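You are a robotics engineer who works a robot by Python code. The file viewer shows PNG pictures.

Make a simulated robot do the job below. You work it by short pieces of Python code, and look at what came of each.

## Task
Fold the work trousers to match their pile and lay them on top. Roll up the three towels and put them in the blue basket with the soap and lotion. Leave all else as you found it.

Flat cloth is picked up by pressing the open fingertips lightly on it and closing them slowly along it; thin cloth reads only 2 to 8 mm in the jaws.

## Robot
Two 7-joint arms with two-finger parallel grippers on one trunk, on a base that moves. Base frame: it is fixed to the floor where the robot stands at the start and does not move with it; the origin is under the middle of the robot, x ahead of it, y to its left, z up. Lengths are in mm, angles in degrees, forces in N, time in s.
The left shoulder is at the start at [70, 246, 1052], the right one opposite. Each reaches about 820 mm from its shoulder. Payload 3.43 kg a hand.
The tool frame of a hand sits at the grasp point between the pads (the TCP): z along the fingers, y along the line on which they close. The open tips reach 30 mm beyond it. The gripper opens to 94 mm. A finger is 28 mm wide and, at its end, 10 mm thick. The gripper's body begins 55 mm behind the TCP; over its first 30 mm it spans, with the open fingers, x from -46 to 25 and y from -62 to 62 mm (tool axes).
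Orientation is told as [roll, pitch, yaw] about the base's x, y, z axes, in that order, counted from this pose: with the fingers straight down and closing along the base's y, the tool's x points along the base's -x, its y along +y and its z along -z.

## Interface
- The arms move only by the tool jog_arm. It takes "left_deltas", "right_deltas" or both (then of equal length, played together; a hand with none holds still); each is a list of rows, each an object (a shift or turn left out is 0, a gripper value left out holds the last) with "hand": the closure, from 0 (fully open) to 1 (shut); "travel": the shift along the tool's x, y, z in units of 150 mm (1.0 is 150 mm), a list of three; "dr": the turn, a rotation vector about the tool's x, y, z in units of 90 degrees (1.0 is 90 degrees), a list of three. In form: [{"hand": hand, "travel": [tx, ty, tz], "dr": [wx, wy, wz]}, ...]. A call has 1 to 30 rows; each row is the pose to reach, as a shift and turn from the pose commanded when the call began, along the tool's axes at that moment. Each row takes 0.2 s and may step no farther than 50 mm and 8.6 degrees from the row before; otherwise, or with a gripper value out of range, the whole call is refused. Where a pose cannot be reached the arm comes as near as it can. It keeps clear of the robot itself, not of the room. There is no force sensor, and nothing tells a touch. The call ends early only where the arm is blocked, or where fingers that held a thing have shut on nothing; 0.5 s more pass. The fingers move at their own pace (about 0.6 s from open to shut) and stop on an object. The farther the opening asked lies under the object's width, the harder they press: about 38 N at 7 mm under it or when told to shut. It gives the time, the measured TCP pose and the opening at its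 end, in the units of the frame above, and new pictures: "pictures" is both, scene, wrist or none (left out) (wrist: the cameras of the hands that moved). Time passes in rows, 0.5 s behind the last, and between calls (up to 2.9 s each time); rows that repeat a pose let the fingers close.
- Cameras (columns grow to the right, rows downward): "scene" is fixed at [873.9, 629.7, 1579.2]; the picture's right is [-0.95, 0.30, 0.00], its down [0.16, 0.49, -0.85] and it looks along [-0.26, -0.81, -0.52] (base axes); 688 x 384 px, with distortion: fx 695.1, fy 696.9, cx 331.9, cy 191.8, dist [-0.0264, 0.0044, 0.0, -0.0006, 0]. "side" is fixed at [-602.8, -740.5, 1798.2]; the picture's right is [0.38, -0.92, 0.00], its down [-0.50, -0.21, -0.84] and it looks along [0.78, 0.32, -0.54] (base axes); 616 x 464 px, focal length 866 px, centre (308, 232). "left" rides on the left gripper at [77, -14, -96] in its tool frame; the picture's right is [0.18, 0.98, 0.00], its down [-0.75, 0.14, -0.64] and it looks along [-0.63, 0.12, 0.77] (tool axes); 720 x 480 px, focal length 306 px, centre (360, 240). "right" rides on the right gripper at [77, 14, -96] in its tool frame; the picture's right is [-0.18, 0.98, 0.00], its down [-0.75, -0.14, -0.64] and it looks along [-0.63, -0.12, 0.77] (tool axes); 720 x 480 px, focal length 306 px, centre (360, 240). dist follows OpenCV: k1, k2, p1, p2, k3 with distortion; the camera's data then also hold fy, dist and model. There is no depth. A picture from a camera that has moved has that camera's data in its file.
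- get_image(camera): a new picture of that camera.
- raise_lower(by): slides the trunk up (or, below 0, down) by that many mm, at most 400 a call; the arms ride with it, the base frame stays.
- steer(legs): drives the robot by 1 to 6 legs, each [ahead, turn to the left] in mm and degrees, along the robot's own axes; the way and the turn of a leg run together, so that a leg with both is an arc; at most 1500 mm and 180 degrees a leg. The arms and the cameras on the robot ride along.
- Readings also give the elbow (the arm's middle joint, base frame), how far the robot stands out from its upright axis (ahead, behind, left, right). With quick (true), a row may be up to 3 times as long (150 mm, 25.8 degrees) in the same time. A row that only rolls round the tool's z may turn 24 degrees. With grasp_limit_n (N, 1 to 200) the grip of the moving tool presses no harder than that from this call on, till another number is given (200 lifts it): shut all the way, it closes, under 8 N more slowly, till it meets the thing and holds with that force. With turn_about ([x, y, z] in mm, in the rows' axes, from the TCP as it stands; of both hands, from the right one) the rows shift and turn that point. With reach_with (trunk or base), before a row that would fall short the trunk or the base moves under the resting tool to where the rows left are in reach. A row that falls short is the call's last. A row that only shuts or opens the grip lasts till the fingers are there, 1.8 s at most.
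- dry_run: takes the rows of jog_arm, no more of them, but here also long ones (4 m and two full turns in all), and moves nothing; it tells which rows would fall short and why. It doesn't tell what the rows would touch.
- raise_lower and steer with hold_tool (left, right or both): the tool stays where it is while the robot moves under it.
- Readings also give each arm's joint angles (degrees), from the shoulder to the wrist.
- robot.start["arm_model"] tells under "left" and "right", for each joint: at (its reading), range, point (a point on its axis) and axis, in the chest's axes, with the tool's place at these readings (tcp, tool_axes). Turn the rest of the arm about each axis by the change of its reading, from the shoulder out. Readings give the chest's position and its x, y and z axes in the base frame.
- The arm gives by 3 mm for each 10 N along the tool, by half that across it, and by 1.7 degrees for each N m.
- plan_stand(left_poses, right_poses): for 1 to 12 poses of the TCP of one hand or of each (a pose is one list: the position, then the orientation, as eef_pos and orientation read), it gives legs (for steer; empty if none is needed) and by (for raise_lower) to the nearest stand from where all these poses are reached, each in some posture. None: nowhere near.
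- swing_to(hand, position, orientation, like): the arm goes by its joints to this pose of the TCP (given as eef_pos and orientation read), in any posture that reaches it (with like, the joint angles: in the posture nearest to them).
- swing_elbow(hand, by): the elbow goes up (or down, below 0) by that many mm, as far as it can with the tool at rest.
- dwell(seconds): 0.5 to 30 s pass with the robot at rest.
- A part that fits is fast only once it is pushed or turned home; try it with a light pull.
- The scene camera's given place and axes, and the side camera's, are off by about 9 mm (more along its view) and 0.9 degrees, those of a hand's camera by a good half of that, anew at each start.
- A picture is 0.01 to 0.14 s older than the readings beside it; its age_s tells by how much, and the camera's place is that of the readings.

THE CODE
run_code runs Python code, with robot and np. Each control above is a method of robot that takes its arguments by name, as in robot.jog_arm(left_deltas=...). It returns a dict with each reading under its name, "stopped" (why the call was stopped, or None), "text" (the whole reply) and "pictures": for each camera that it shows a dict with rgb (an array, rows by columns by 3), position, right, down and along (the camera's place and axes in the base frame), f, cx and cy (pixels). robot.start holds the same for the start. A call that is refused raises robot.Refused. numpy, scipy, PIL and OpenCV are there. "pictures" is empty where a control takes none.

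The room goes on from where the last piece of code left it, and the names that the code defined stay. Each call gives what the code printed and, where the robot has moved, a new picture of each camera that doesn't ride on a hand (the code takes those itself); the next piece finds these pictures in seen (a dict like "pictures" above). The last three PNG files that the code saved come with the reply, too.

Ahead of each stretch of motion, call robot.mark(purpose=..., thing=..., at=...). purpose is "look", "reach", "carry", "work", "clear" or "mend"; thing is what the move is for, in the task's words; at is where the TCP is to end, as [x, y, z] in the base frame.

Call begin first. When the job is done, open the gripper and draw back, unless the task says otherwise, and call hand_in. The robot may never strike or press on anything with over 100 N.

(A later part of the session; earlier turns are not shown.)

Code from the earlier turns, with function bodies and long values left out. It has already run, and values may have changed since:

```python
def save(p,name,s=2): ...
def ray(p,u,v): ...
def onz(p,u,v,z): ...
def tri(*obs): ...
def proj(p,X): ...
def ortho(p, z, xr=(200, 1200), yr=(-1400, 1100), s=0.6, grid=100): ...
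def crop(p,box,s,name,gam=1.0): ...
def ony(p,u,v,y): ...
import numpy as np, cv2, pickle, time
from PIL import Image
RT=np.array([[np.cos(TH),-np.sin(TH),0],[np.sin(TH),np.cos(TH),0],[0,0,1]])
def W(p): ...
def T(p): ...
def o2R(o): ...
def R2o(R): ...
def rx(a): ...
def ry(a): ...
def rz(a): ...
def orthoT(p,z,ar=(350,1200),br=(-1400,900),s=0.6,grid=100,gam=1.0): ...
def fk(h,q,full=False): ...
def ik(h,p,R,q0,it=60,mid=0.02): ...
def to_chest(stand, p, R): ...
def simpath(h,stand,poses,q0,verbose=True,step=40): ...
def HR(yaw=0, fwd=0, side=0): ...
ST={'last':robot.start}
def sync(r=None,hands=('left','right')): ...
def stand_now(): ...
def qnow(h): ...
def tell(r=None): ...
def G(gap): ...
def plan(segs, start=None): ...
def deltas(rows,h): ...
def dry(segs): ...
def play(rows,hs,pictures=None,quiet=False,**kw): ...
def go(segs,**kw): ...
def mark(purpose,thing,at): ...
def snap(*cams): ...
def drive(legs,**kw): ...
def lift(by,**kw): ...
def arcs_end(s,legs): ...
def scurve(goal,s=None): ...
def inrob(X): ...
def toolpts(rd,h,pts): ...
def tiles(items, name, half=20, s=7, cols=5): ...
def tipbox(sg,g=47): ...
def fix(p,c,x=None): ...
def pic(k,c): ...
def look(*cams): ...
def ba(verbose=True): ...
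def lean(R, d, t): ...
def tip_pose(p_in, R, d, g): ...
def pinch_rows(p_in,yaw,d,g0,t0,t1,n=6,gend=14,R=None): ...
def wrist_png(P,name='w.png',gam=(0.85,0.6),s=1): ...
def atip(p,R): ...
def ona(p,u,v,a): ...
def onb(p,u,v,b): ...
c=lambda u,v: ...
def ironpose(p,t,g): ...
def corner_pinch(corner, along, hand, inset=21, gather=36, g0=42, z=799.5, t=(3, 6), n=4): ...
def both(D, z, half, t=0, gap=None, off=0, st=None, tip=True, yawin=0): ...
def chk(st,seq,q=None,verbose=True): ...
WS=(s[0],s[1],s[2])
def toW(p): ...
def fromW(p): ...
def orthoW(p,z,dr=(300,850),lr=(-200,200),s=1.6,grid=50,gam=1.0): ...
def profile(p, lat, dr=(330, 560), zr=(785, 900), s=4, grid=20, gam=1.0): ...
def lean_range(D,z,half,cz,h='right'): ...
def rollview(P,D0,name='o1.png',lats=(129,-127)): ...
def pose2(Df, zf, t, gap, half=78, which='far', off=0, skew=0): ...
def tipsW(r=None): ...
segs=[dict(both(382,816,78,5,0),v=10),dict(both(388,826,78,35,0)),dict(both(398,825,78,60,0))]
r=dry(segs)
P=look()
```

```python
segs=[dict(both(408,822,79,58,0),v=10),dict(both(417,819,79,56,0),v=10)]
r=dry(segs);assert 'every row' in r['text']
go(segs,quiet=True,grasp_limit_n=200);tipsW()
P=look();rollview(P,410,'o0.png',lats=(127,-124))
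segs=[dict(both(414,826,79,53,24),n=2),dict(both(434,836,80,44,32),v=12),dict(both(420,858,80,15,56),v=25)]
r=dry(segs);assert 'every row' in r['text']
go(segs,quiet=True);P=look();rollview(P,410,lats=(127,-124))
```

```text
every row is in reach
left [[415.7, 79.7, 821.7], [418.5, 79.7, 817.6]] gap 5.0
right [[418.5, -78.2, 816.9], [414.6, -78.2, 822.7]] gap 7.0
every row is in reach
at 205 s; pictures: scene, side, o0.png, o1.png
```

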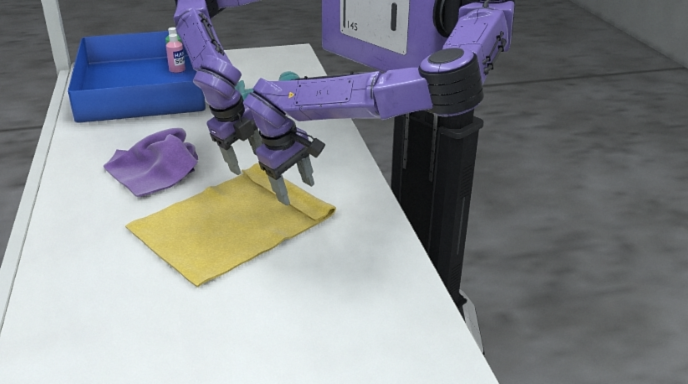

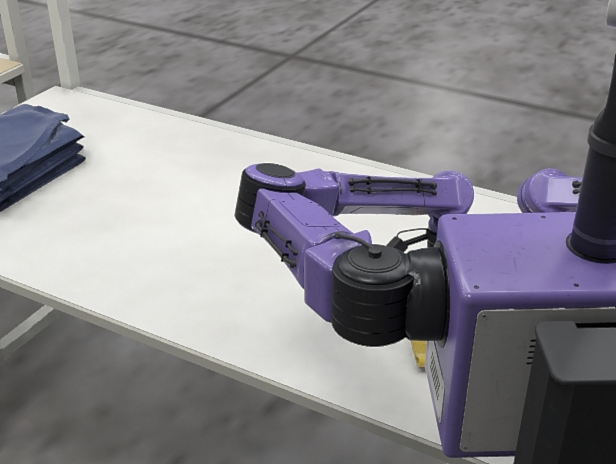

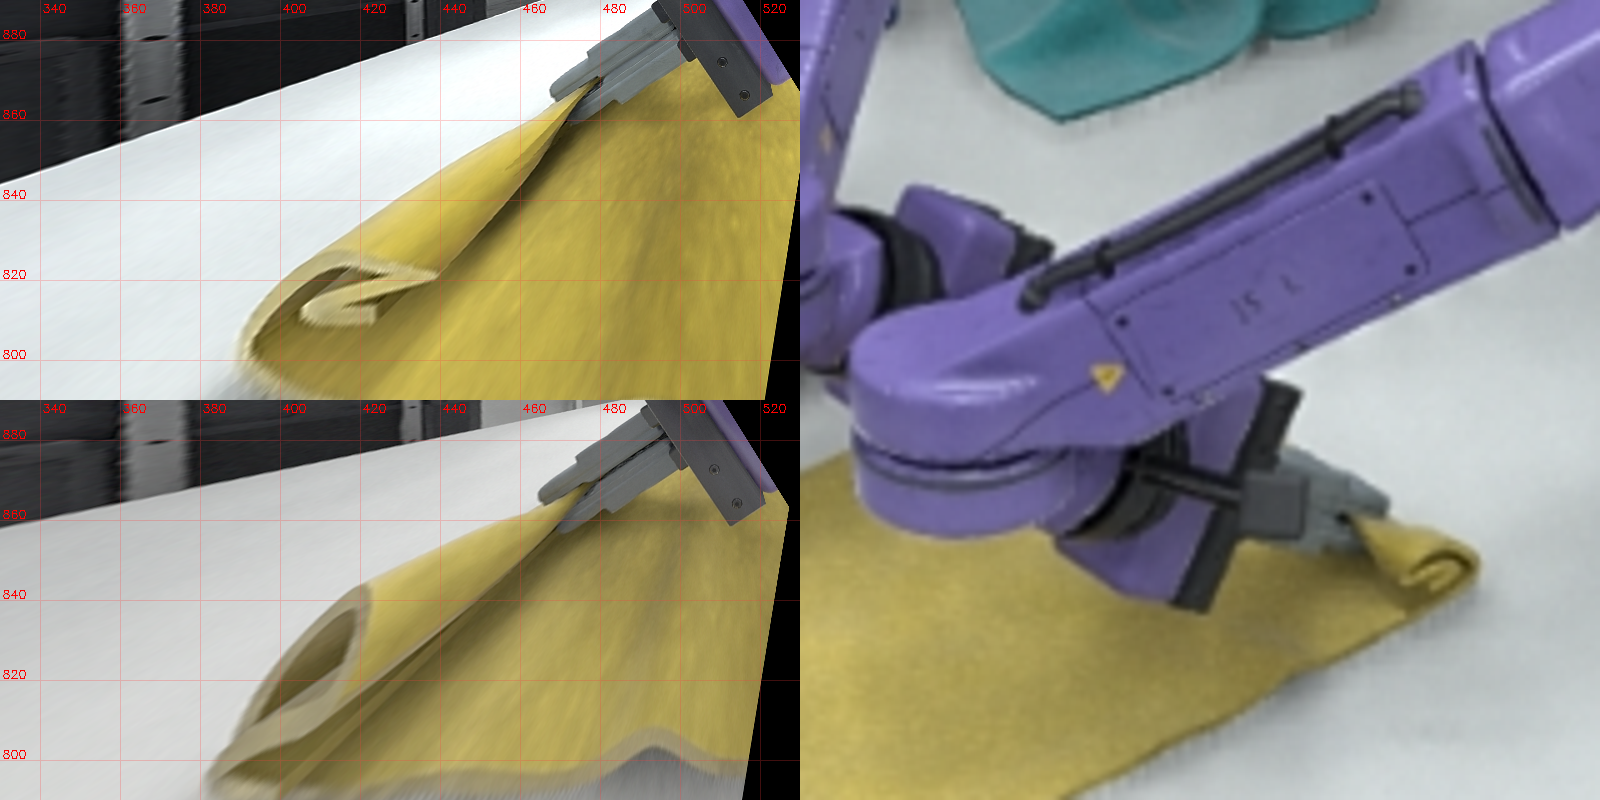

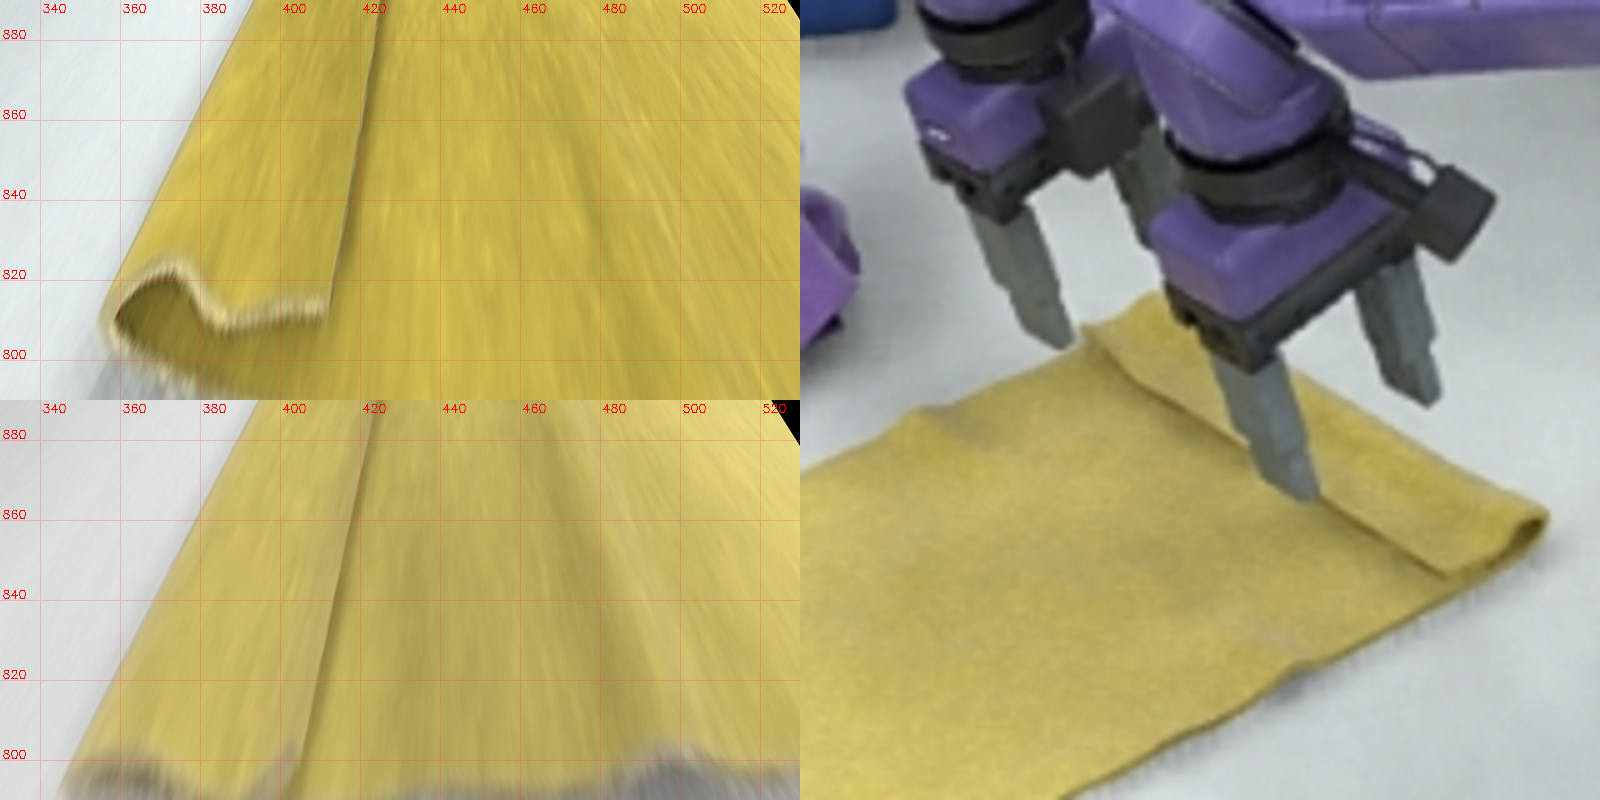

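```python
import inspect
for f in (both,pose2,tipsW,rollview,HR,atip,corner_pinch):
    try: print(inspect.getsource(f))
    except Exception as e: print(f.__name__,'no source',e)
tell(ST['last'])
P=look()
wrist_png(P)
Image.fromarray(P['scene']['rgb']).resize((1376,768),Image.BICUBIC).save('s.png')
print(WS)
```

```text
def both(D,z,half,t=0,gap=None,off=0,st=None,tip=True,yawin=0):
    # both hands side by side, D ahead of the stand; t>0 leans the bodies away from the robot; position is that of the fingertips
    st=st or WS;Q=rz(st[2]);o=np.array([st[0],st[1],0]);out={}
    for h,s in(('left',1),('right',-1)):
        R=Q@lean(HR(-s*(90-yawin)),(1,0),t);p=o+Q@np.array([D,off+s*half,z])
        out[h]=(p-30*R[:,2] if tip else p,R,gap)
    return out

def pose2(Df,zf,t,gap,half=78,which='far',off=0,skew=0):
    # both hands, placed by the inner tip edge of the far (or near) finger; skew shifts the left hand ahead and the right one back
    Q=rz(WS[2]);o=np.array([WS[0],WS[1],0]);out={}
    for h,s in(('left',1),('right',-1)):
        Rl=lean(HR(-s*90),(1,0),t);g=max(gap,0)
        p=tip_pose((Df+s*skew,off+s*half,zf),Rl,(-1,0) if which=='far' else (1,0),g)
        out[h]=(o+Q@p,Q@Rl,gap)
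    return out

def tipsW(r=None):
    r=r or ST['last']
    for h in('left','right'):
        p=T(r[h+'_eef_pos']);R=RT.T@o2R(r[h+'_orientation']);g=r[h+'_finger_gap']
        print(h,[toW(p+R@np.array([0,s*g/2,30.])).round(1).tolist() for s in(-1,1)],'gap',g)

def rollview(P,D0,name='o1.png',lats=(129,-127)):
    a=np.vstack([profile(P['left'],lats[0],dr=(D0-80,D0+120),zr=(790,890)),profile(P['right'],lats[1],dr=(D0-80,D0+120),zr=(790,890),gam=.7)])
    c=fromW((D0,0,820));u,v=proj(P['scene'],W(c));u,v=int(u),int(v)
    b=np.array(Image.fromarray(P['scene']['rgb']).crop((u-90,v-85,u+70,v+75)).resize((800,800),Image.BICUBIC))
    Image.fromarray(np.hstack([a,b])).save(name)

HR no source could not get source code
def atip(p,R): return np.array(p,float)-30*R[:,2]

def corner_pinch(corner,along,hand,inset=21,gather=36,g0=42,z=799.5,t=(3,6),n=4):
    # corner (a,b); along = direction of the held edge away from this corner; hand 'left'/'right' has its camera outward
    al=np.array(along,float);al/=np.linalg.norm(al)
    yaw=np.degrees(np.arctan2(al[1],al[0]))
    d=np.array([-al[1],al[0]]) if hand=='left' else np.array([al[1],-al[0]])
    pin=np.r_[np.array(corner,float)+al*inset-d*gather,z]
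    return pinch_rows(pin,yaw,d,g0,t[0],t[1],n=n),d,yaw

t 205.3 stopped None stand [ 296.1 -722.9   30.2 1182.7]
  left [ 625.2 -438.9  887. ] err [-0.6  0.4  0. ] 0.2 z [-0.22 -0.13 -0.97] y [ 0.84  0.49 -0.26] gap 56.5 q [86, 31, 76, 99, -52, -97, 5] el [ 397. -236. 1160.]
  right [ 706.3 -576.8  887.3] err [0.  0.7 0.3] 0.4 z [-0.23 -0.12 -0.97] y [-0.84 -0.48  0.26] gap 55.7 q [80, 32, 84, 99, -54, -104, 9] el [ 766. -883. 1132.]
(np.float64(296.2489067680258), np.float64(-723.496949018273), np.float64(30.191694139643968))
at 205 s; pictures: w.png, s.png
```

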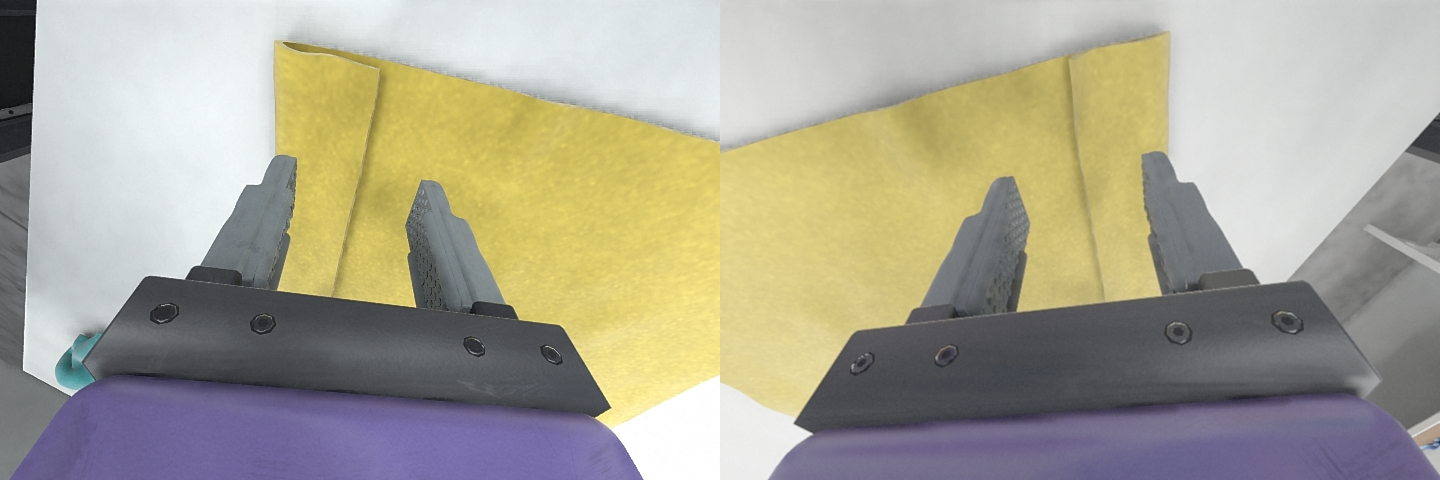

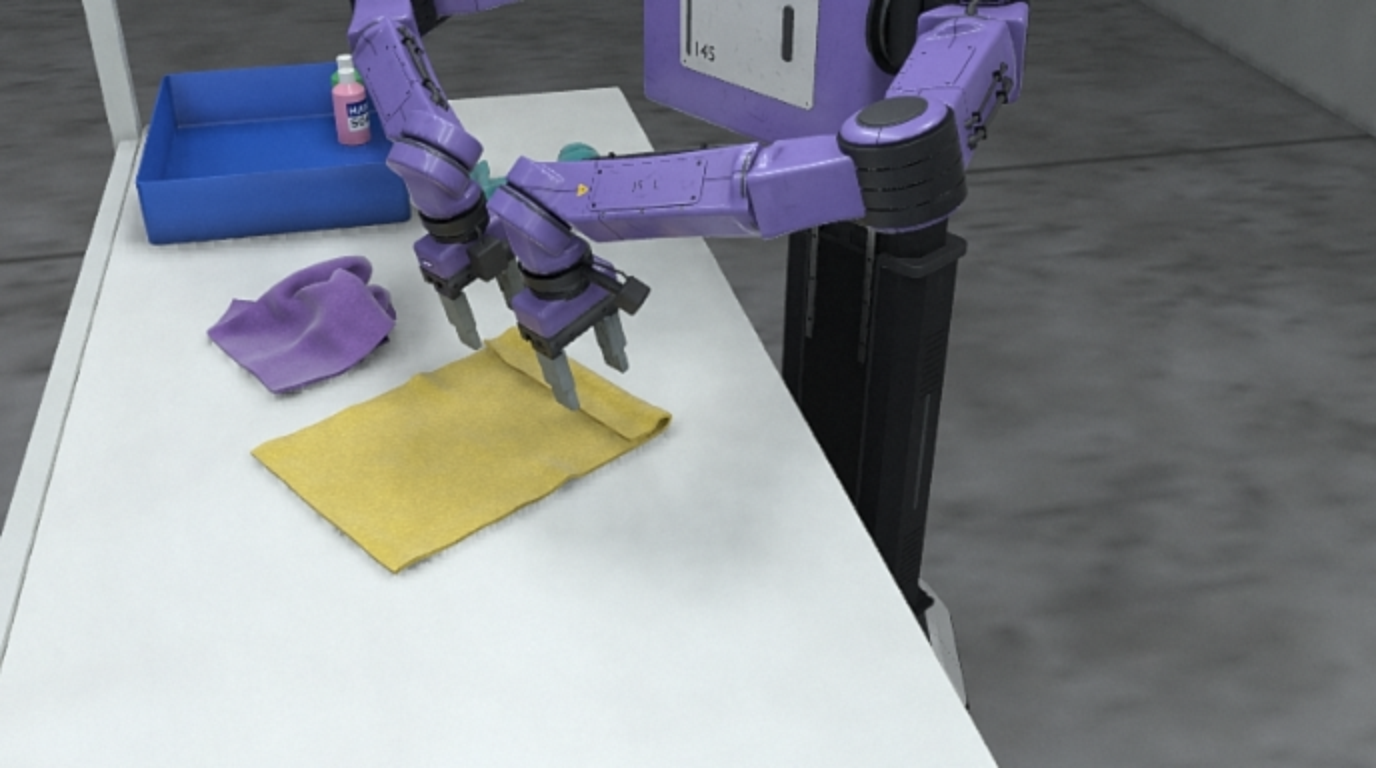

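```python
rollview(P,390)
Image.fromarray(np.hstack([orthoW(P['left'],808,dr=(310,520),lr=(0,170),s=3.5,grid=20),orthoW(P['right'],808,dr=(310,520),lr=(-170,0),s=3.5,grid=20,gam=.7)])).save('o2.png')
for j in robot.start['arm_model']['left']['joints'] if 'joints' in robot.start['arm_model']['left'] else []: print(j['range'])
def scoop(Df,zf,g0,g1=16,zn=800.8,n=5,**k):
    out=[]
    for i in range(n+1):
        f=i/n;g=g0+(g1-g0)*f
        t=-np.degrees(np.arcsin((zf-zn)/g0))*(1-0.3*f)
        out.append(pose2(Df,zf,t,g,**k))
    return out
sc=scoop(395,805.5,58,g1=18)
segs=[pose2(395,826,-4,58)]+sc+[pose2(381,812,0,30,which='near'),pose2(392,821,0,52,which='near'),pose2(408,823,0,66,which='near'),pose2(425,821,-3,66,which='near')]
r=dry(segs)
```

```text
every row is in reach
at 205 s; pictures: scene, side, o1.png, o2.png
```

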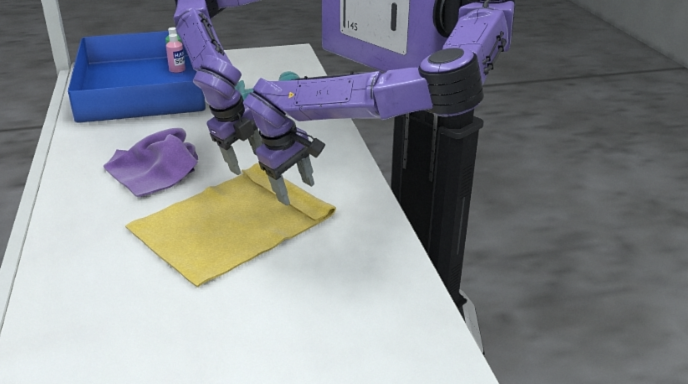

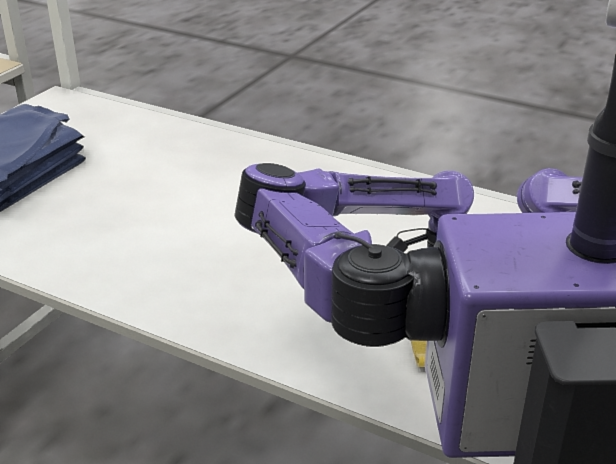

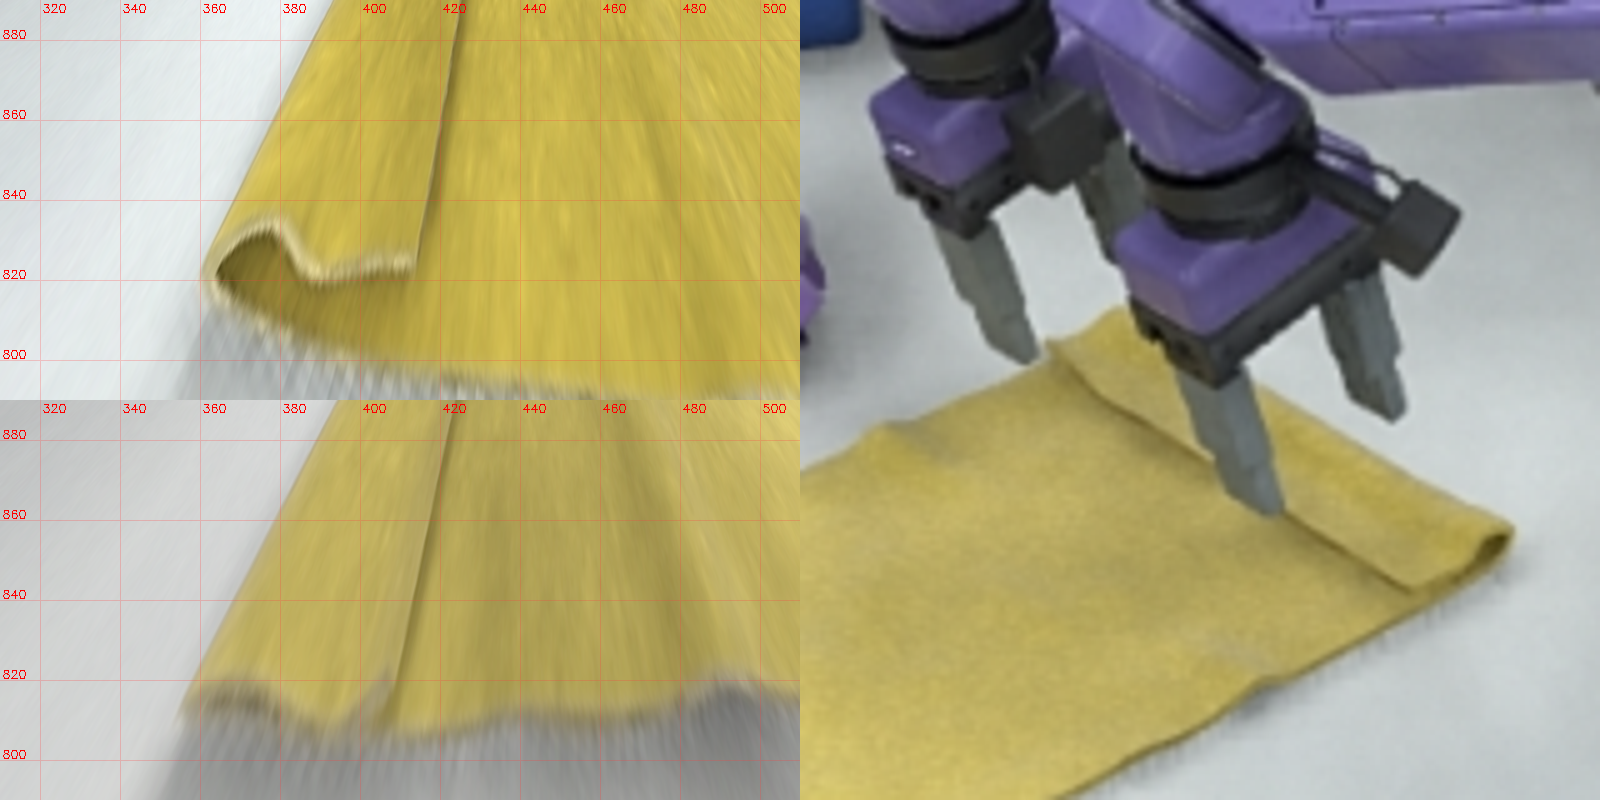

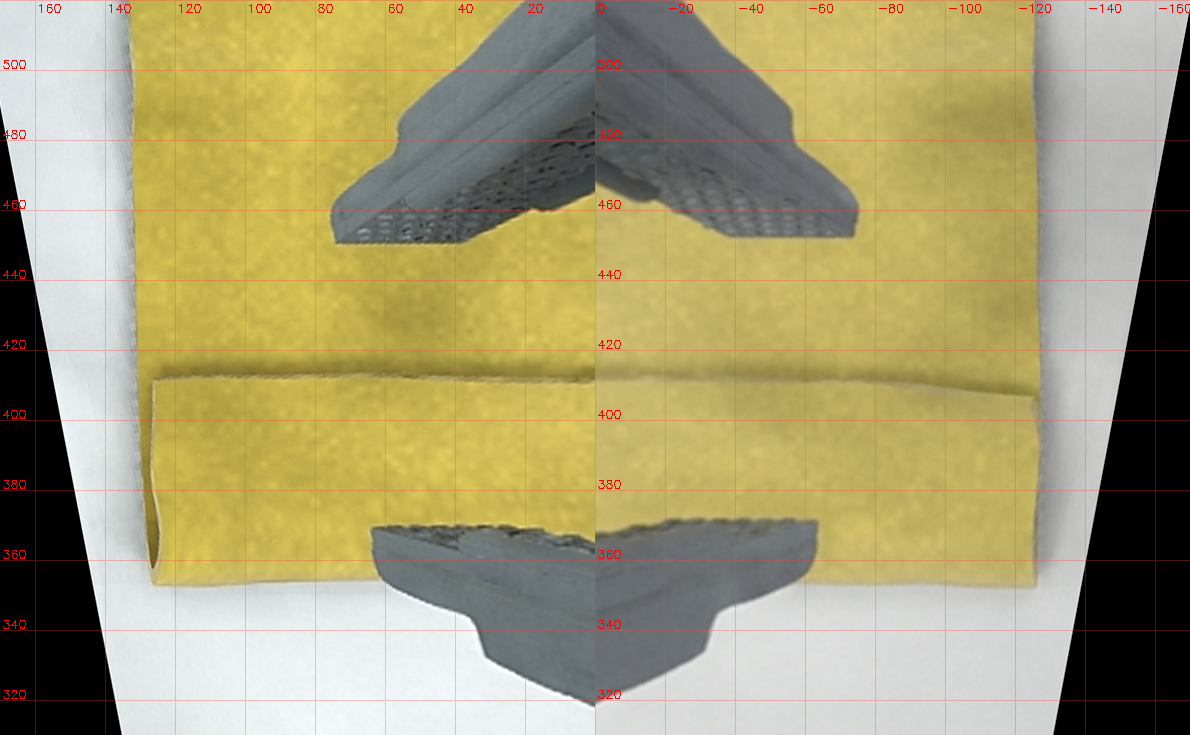

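```python
mark('work','yellow towel',fromW((392,0,835)))
sc=scoop(399,805.8,55,g1=19,off=3)
r=go([dict(pose2(399,824,-4,55,off=3),v=25),dict(sc[0],v=9)]+sc[1:])
tipsW()
P=look('scene','left','right');rollview(P,400);wrist_png(P)
```

```text
t 208.6 stopped None stand [ 295.5 -723.3   30.2 1182.8]
  left [ 590.5 -458.   836.4] err [-0.   0.6  1.3] 0.2 z [ 0.06  0.03 -1.  ] y [0.86 0.5  0.07] gap 16.6 q [83, 35, 70, 116, -86, -84, 20] el [ 374. -224. 1142.]
  right [ 668.5 -593.2  836.2] err [-0.5  0.2  1.1] 0.4 z [ 0.06  0.04 -1.  ] y [-0.86 -0.5  -0.07] gap 16.8 q [74, 36, 78, 116, -88, -92, 22] el [ 761. -907. 1109.]
left [[381.6, 81.4, 805.9], [398.1, 81.5, 807.0]] gap 16.6
right [[397.8, -74.5, 806.9], [381.0, -74.5, 805.7]] gap 16.8
at 209 s; pictures: scene, side, o1.png, w.png
```

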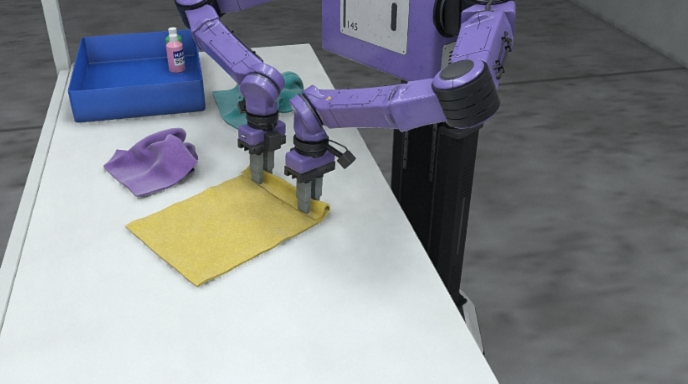

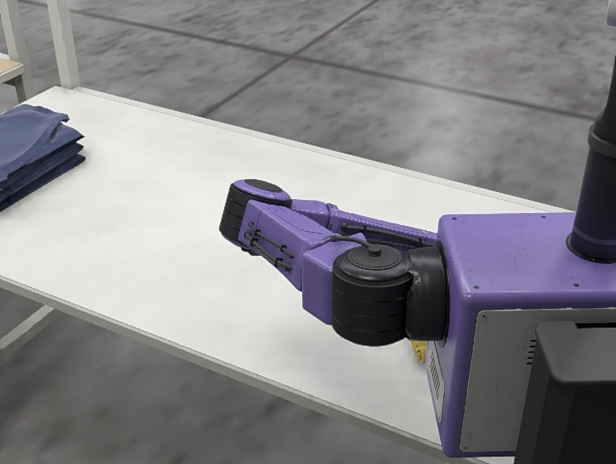

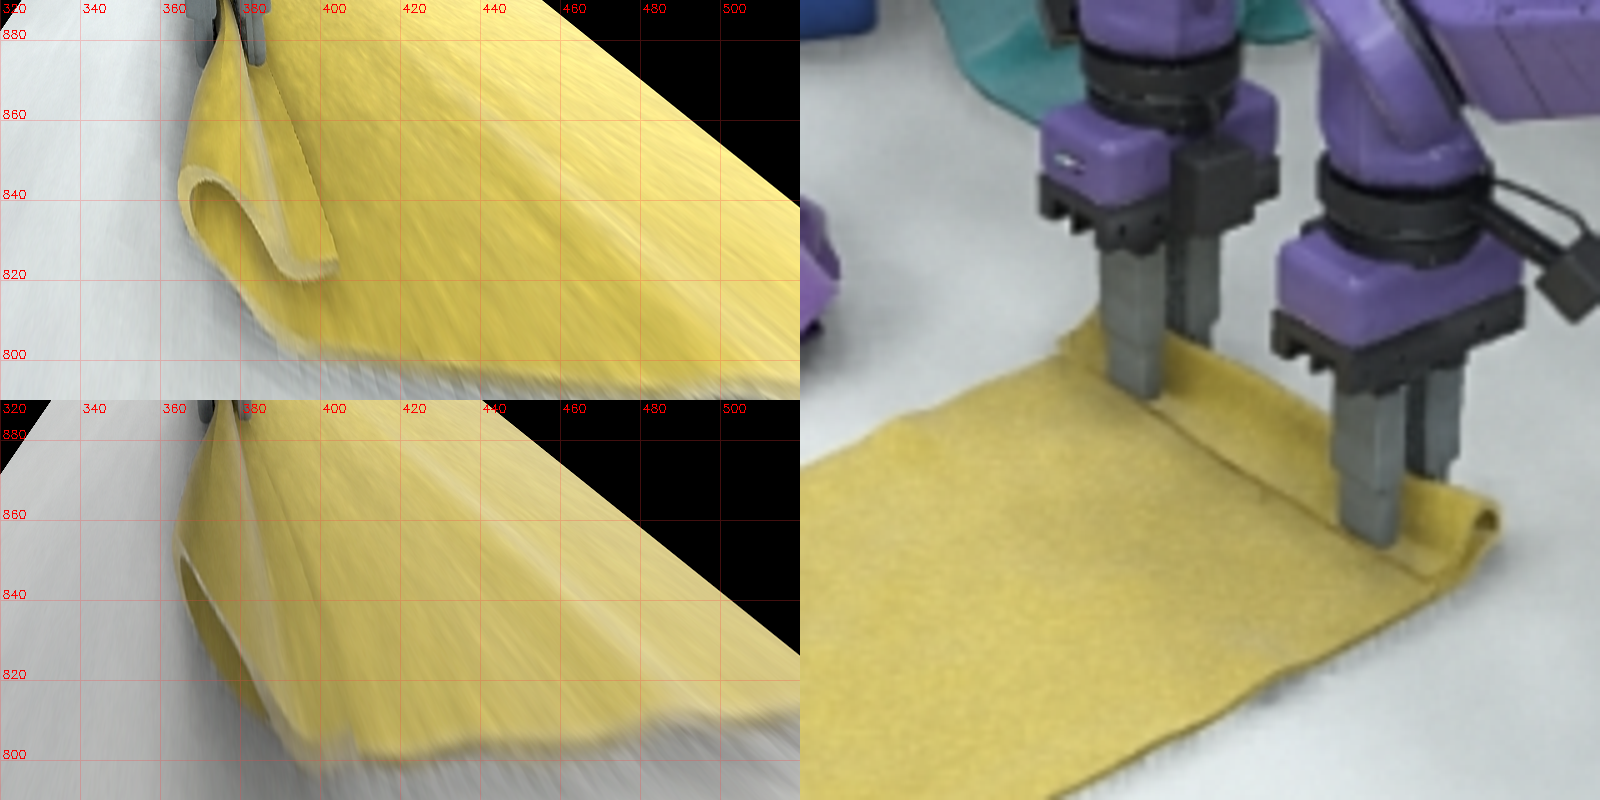

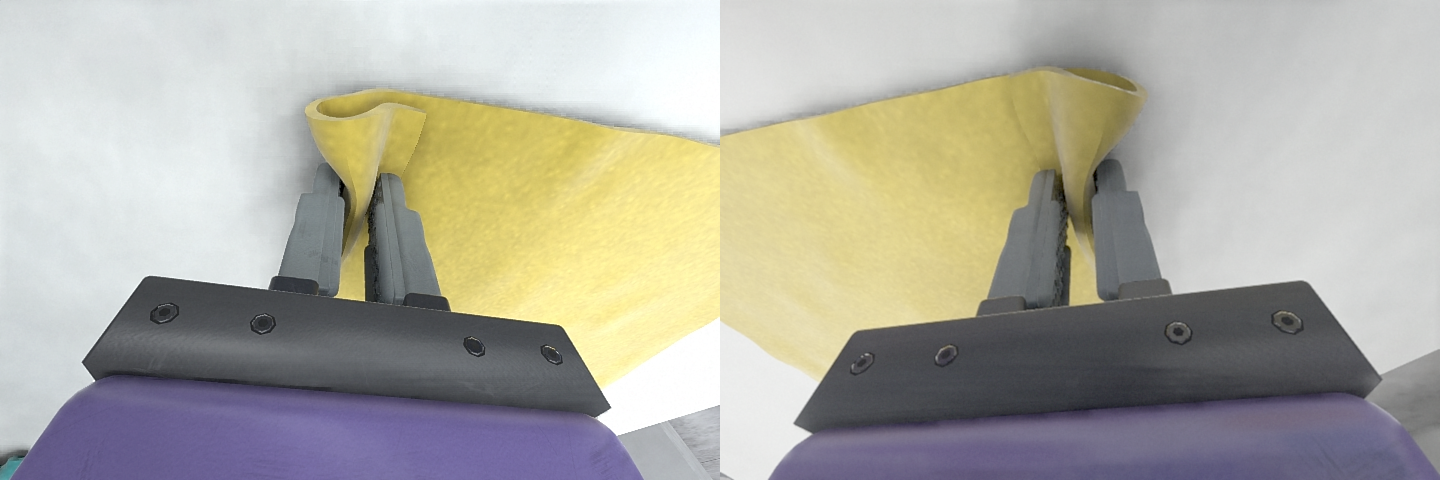

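```python
k=dict(off=3)
segs=[pose2(399,806.5,32,18,**k),
      pose2(391,821,26,30,which='near',**k),pose2(399,824,18,46,which='near',**k),pose2(409,824,10,62,which='near',**k),
      pose2(419,822,3,66,which='near',**k),pose2(428,820,-3,66,which='near',**k)]
r=dry(segs)
if 'every row' in r['text']:
    mark('work','yellow towel',fromW((460,0,852)))
    r=go(segs)
    tipsW()
    P=look('scene','left','right');rollview(P,420);wrist_png(P)
```

```text
every row is in reach
t 211.9 stopped None stand [ 295.9 -722.9   30.2 1182.4]
  left [ 652.7 -422.5  851.9] err [ 0.2 -0.   0.2] 0.1 z [ 0.04  0.03 -1.  ] y [0.86 0.5  0.05] gap 66.2 q [86, 32, 72, 103, -77, -84, 8] el [ 394. -234. 1154.]
  right [ 730.5 -557.3  851.4] err [-0.6  0.  -0.3] 0.2 z [ 0.04  0.02 -1.  ] y [-0.86 -0.5  -0.05] gap 66.1 q [77, 32, 81, 102, -80, -91, 10] el [ 764. -886. 1121.]
left [[428.0, 80.8, 820.3], [494.1, 81.0, 823.6]] gap 66.2
right [[493.4, -74.8, 823.1], [427.3, -74.7, 819.8]] gap 66.1
at 212 s; pictures: scene, side, o1.png, w.png
```

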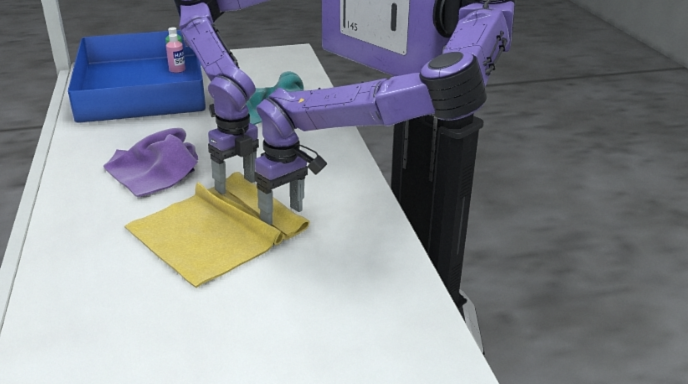

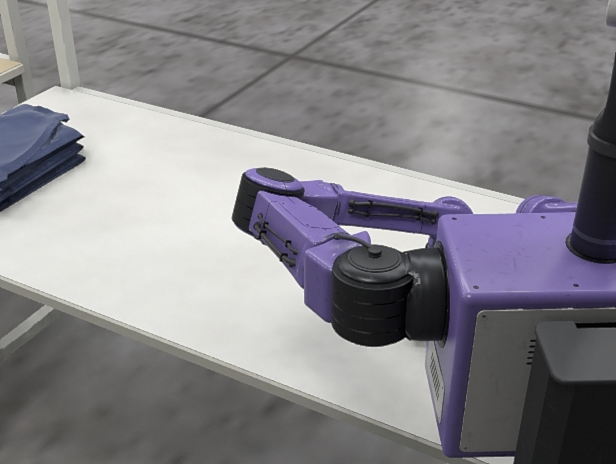

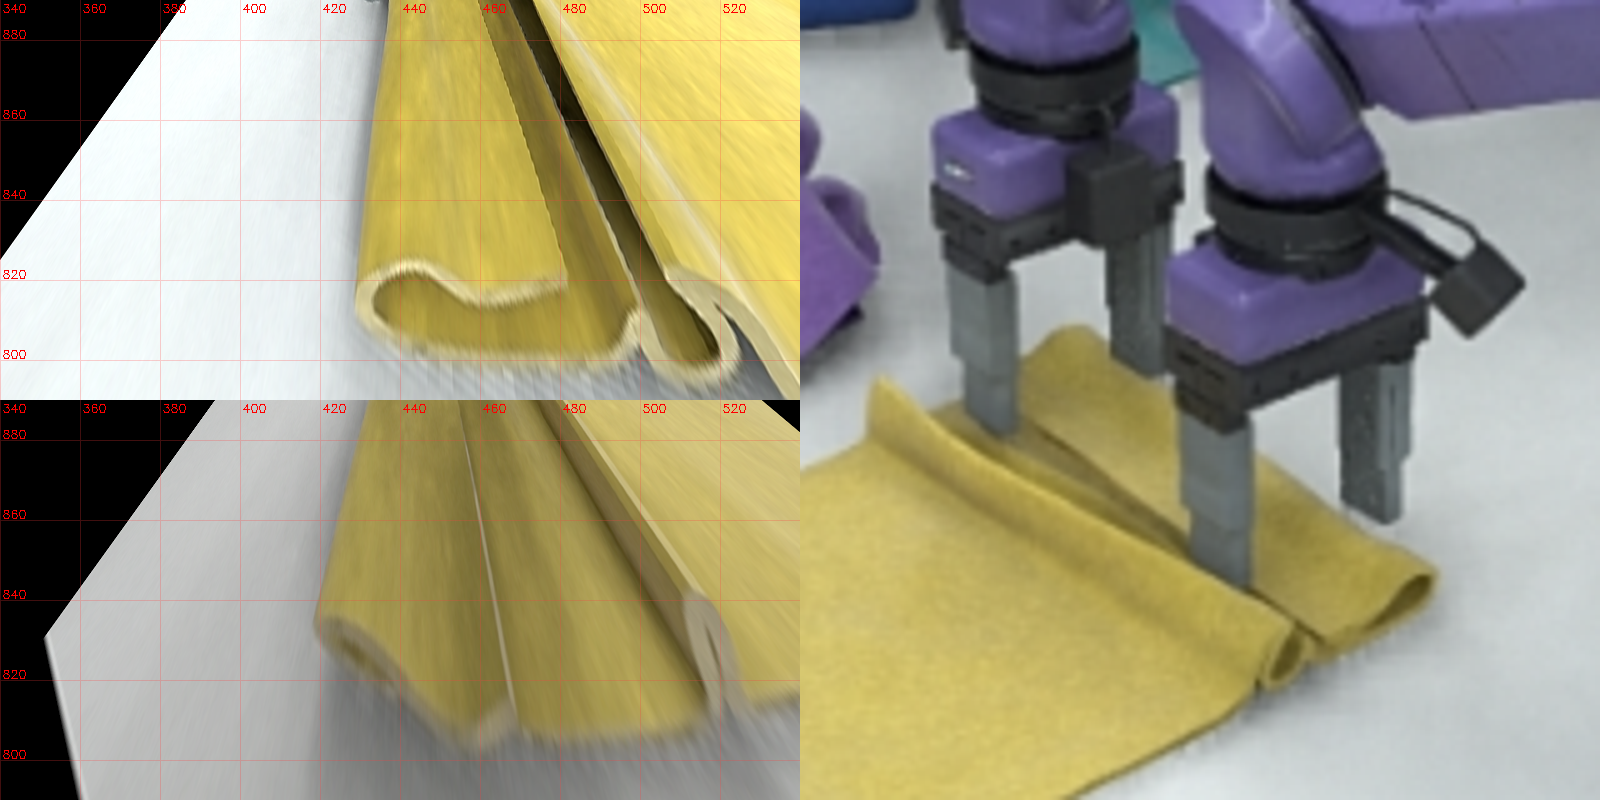

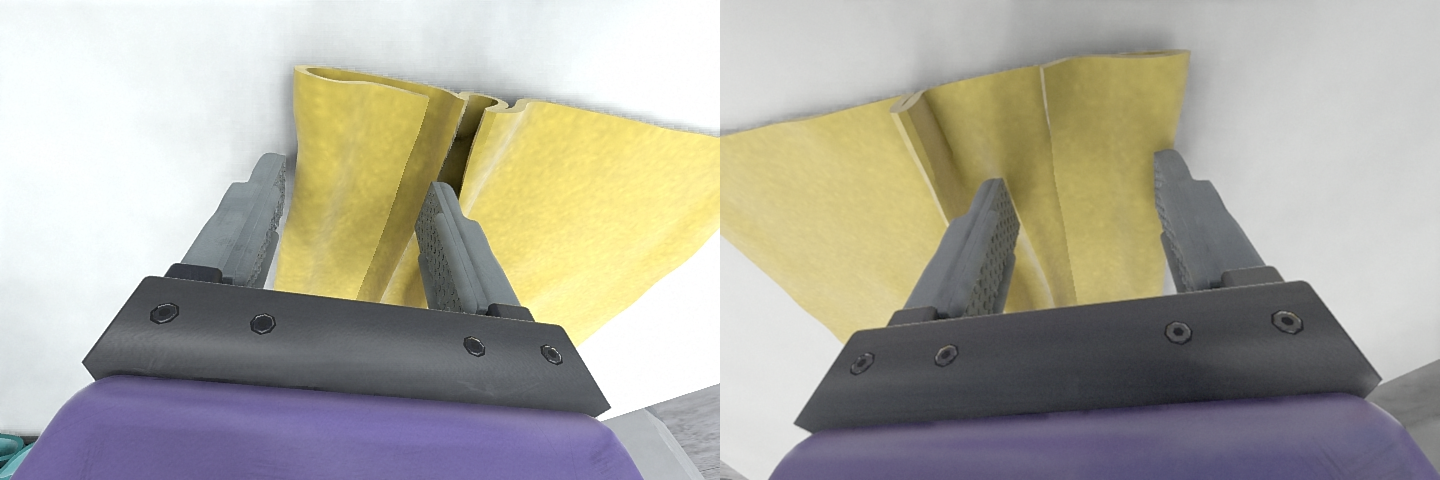

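```python
Image.fromarray(np.hstack([orthoW(P['left'],812,dr=(380,580),lr=(0,170),s=3.5,grid=20),orthoW(P['right'],812,dr=(380,580),lr=(-170,0),s=3.5,grid=20,gam=.7)])).save('o2.png')
Image.fromarray(orthoW(P['scene'],808,dr=(330,760),lr=(-200,200),s=2,grid=50)).save('o3.png')
print(robot.start['arm_model']['left'])
```

```text
{'at': [142.96, -5.76, 39.95, 73.07, 6.51, -89.22, 67.78], 'range': [[-66.0, 170.0], [-23.0, 147.0], [-147.0, 147.0], [2.0, 144.0], [-164.0, 164.0], [-164.0, 164.0], [-172.0, 172.0]], 'point': [[69.9, 177.3, 0.0], [69.9, 246.5, 0.0], [121.9, 237.8, 69.0], [260.4, 198.5, 214.8], [349.8, 132.6, 214.0], [514.2, -13.0, 154.9], [514.3, -13.0, 99.9]], 'axis': [[0.0, -1.0, 0.0002], [-0.7982, 0.0001, 0.6023], [-0.5993, 0.1002, -0.7942], [0.5589, 0.7627, -0.3255], [-0.7228, 0.6404, 0.2596], [-0.8025, -0.327, 0.4991], [-0.0012, -0.0003, 1.0]], 'slides': [False, False, False, False, False, False, False], 'tcp': [514.5, -13.0, -35.1], 'tool_axes': [[-1.0, 0.0007, -0.0012], [0.0007, 1.0, 0.0003], [0.0012, 0.0003, -1.0]]}
at 212 s; pictures: o2.png, o3.png
```

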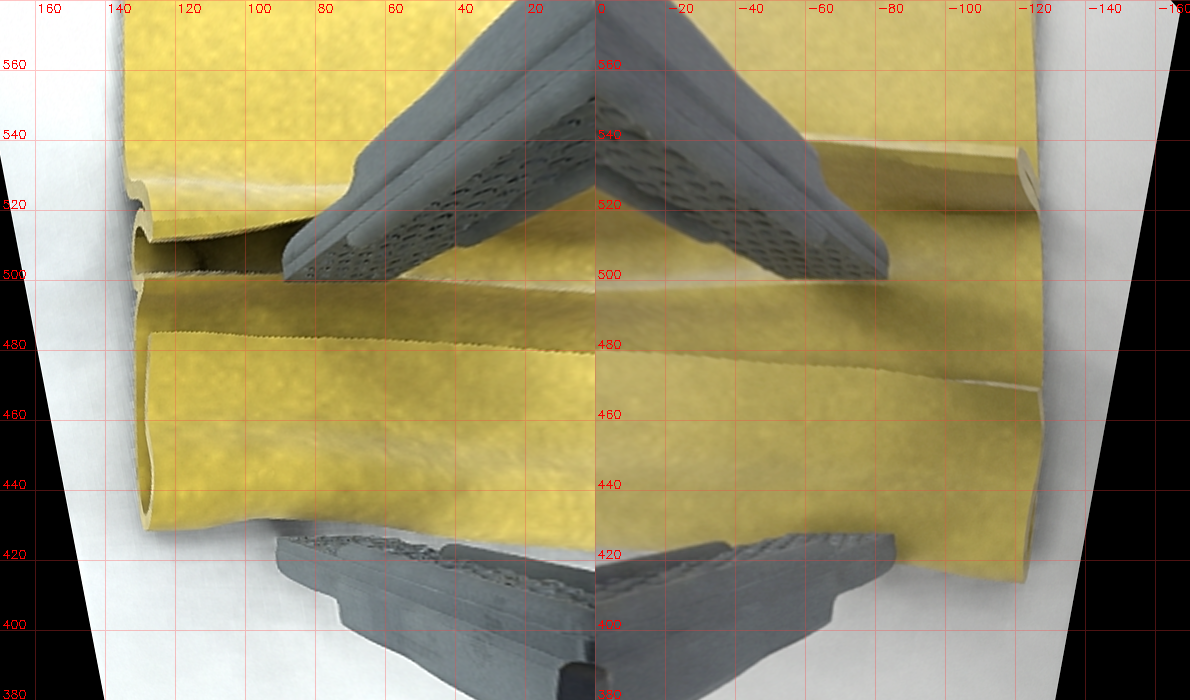

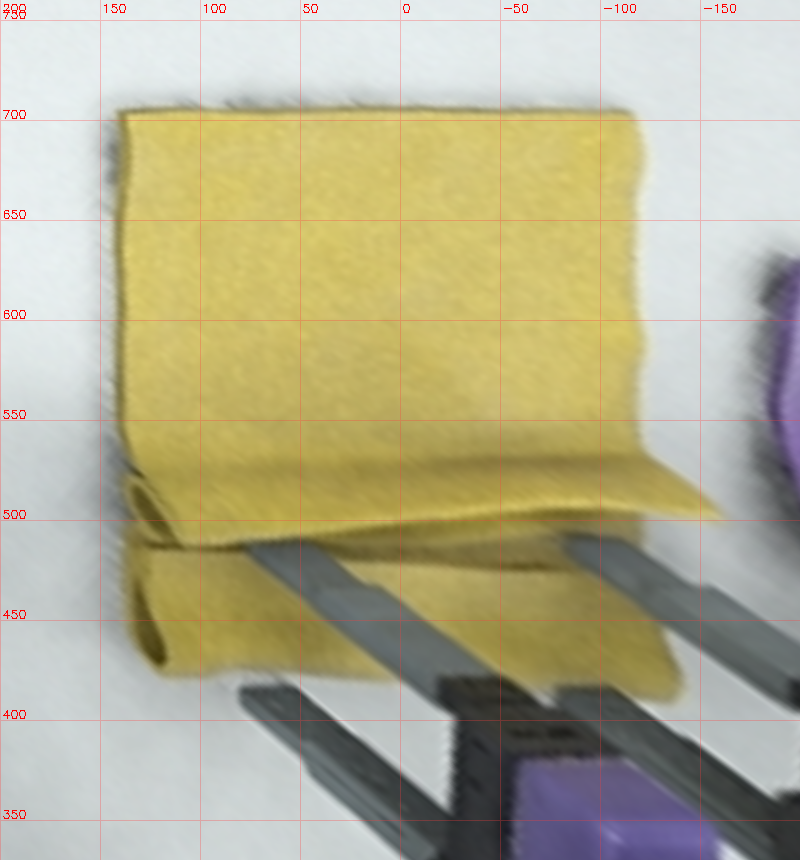

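```python
ims=[profile(pic(k,'scene'),131,dr=(330,560),zr=(780,860),s=6) for k in(-3,-2,-1)]
Image.fromarray(np.vstack(ims)).save('o1.png')
import os;print(os.cpu_count())
try:
    import numba;print('numba')
except Exception as e: print(e)
print(os.popen('which gcc g++ cc clang').read())
```

```text
2
No module named 'numba'
at 212 s; pictures: o1.png
```

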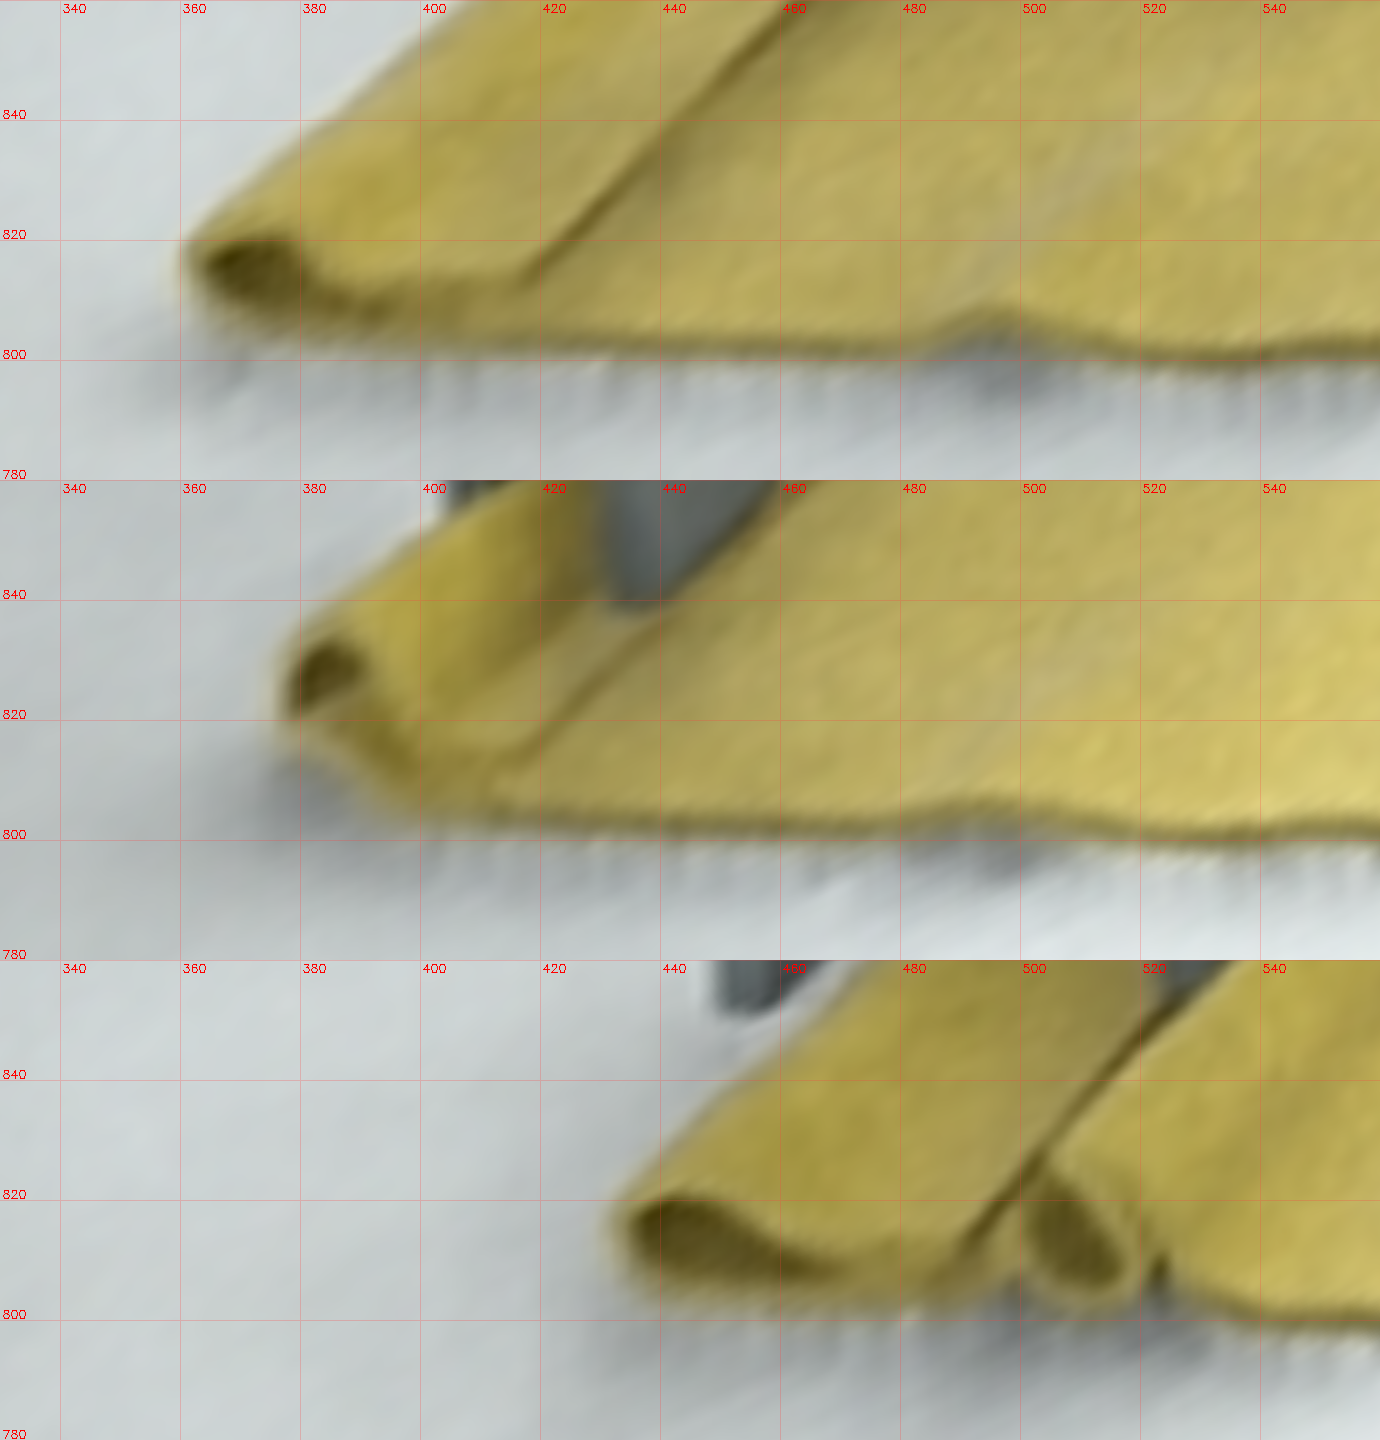

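```python
k=dict(off=5,half=103,skew=8)
sc=scoop(450,805.8,42,g1=16,n=3,**k)
last=pose2(450,806,-4,13,**k);last={h:(v[0],v[1],0) for h,v in last.items()}
segs=[dict(pose2(408,830,-4,56,which='near',off=5,half=88,skew=3),v=25),dict(pose2(450,826,-6,42,**k),v=20),dict(sc[0],v=10)]+sc[1:]+[last]
r=dry(segs)
if 'every row' in r['text']:
    mark('mend','yellow towel',fromW((445,0,836)))
    r=go(segs);tipsW()
    P=look('scene','left','right');wrist_png(P)
```

```text
every row is in reach
t 214.6 stopped None stand [ 294.9 -723.7   30.2 1183.5]
  left [ 629.9 -404.9  837.7] err [-0.5 -0.7  2.2] 0.3 z [ 0.07  0.04 -1.  ] y [0.86 0.5  0.07] gap 9.4 q [84, 37, 70, 107, -83, -81, 8] el [ 370. -221. 1150.]
  right [ 717.9 -590.   836.7] err [-2.3  0.2  1.2] 0.3 z [ 0.06  0.04 -1.  ] y [-0.86 -0.5  -0.07] gap 7.5 q [75, 38, 80, 109, -86, -89, 12] el [ 763. -916. 1115.]
left [[446.2, 107.6, 807.4], [455.5, 107.6, 808.1]] gap 9.4
right [[437.6, -96.6, 807.1], [430.1, -96.6, 806.5]] gap 7.5
at 215 s; pictures: scene, side, w.png
```

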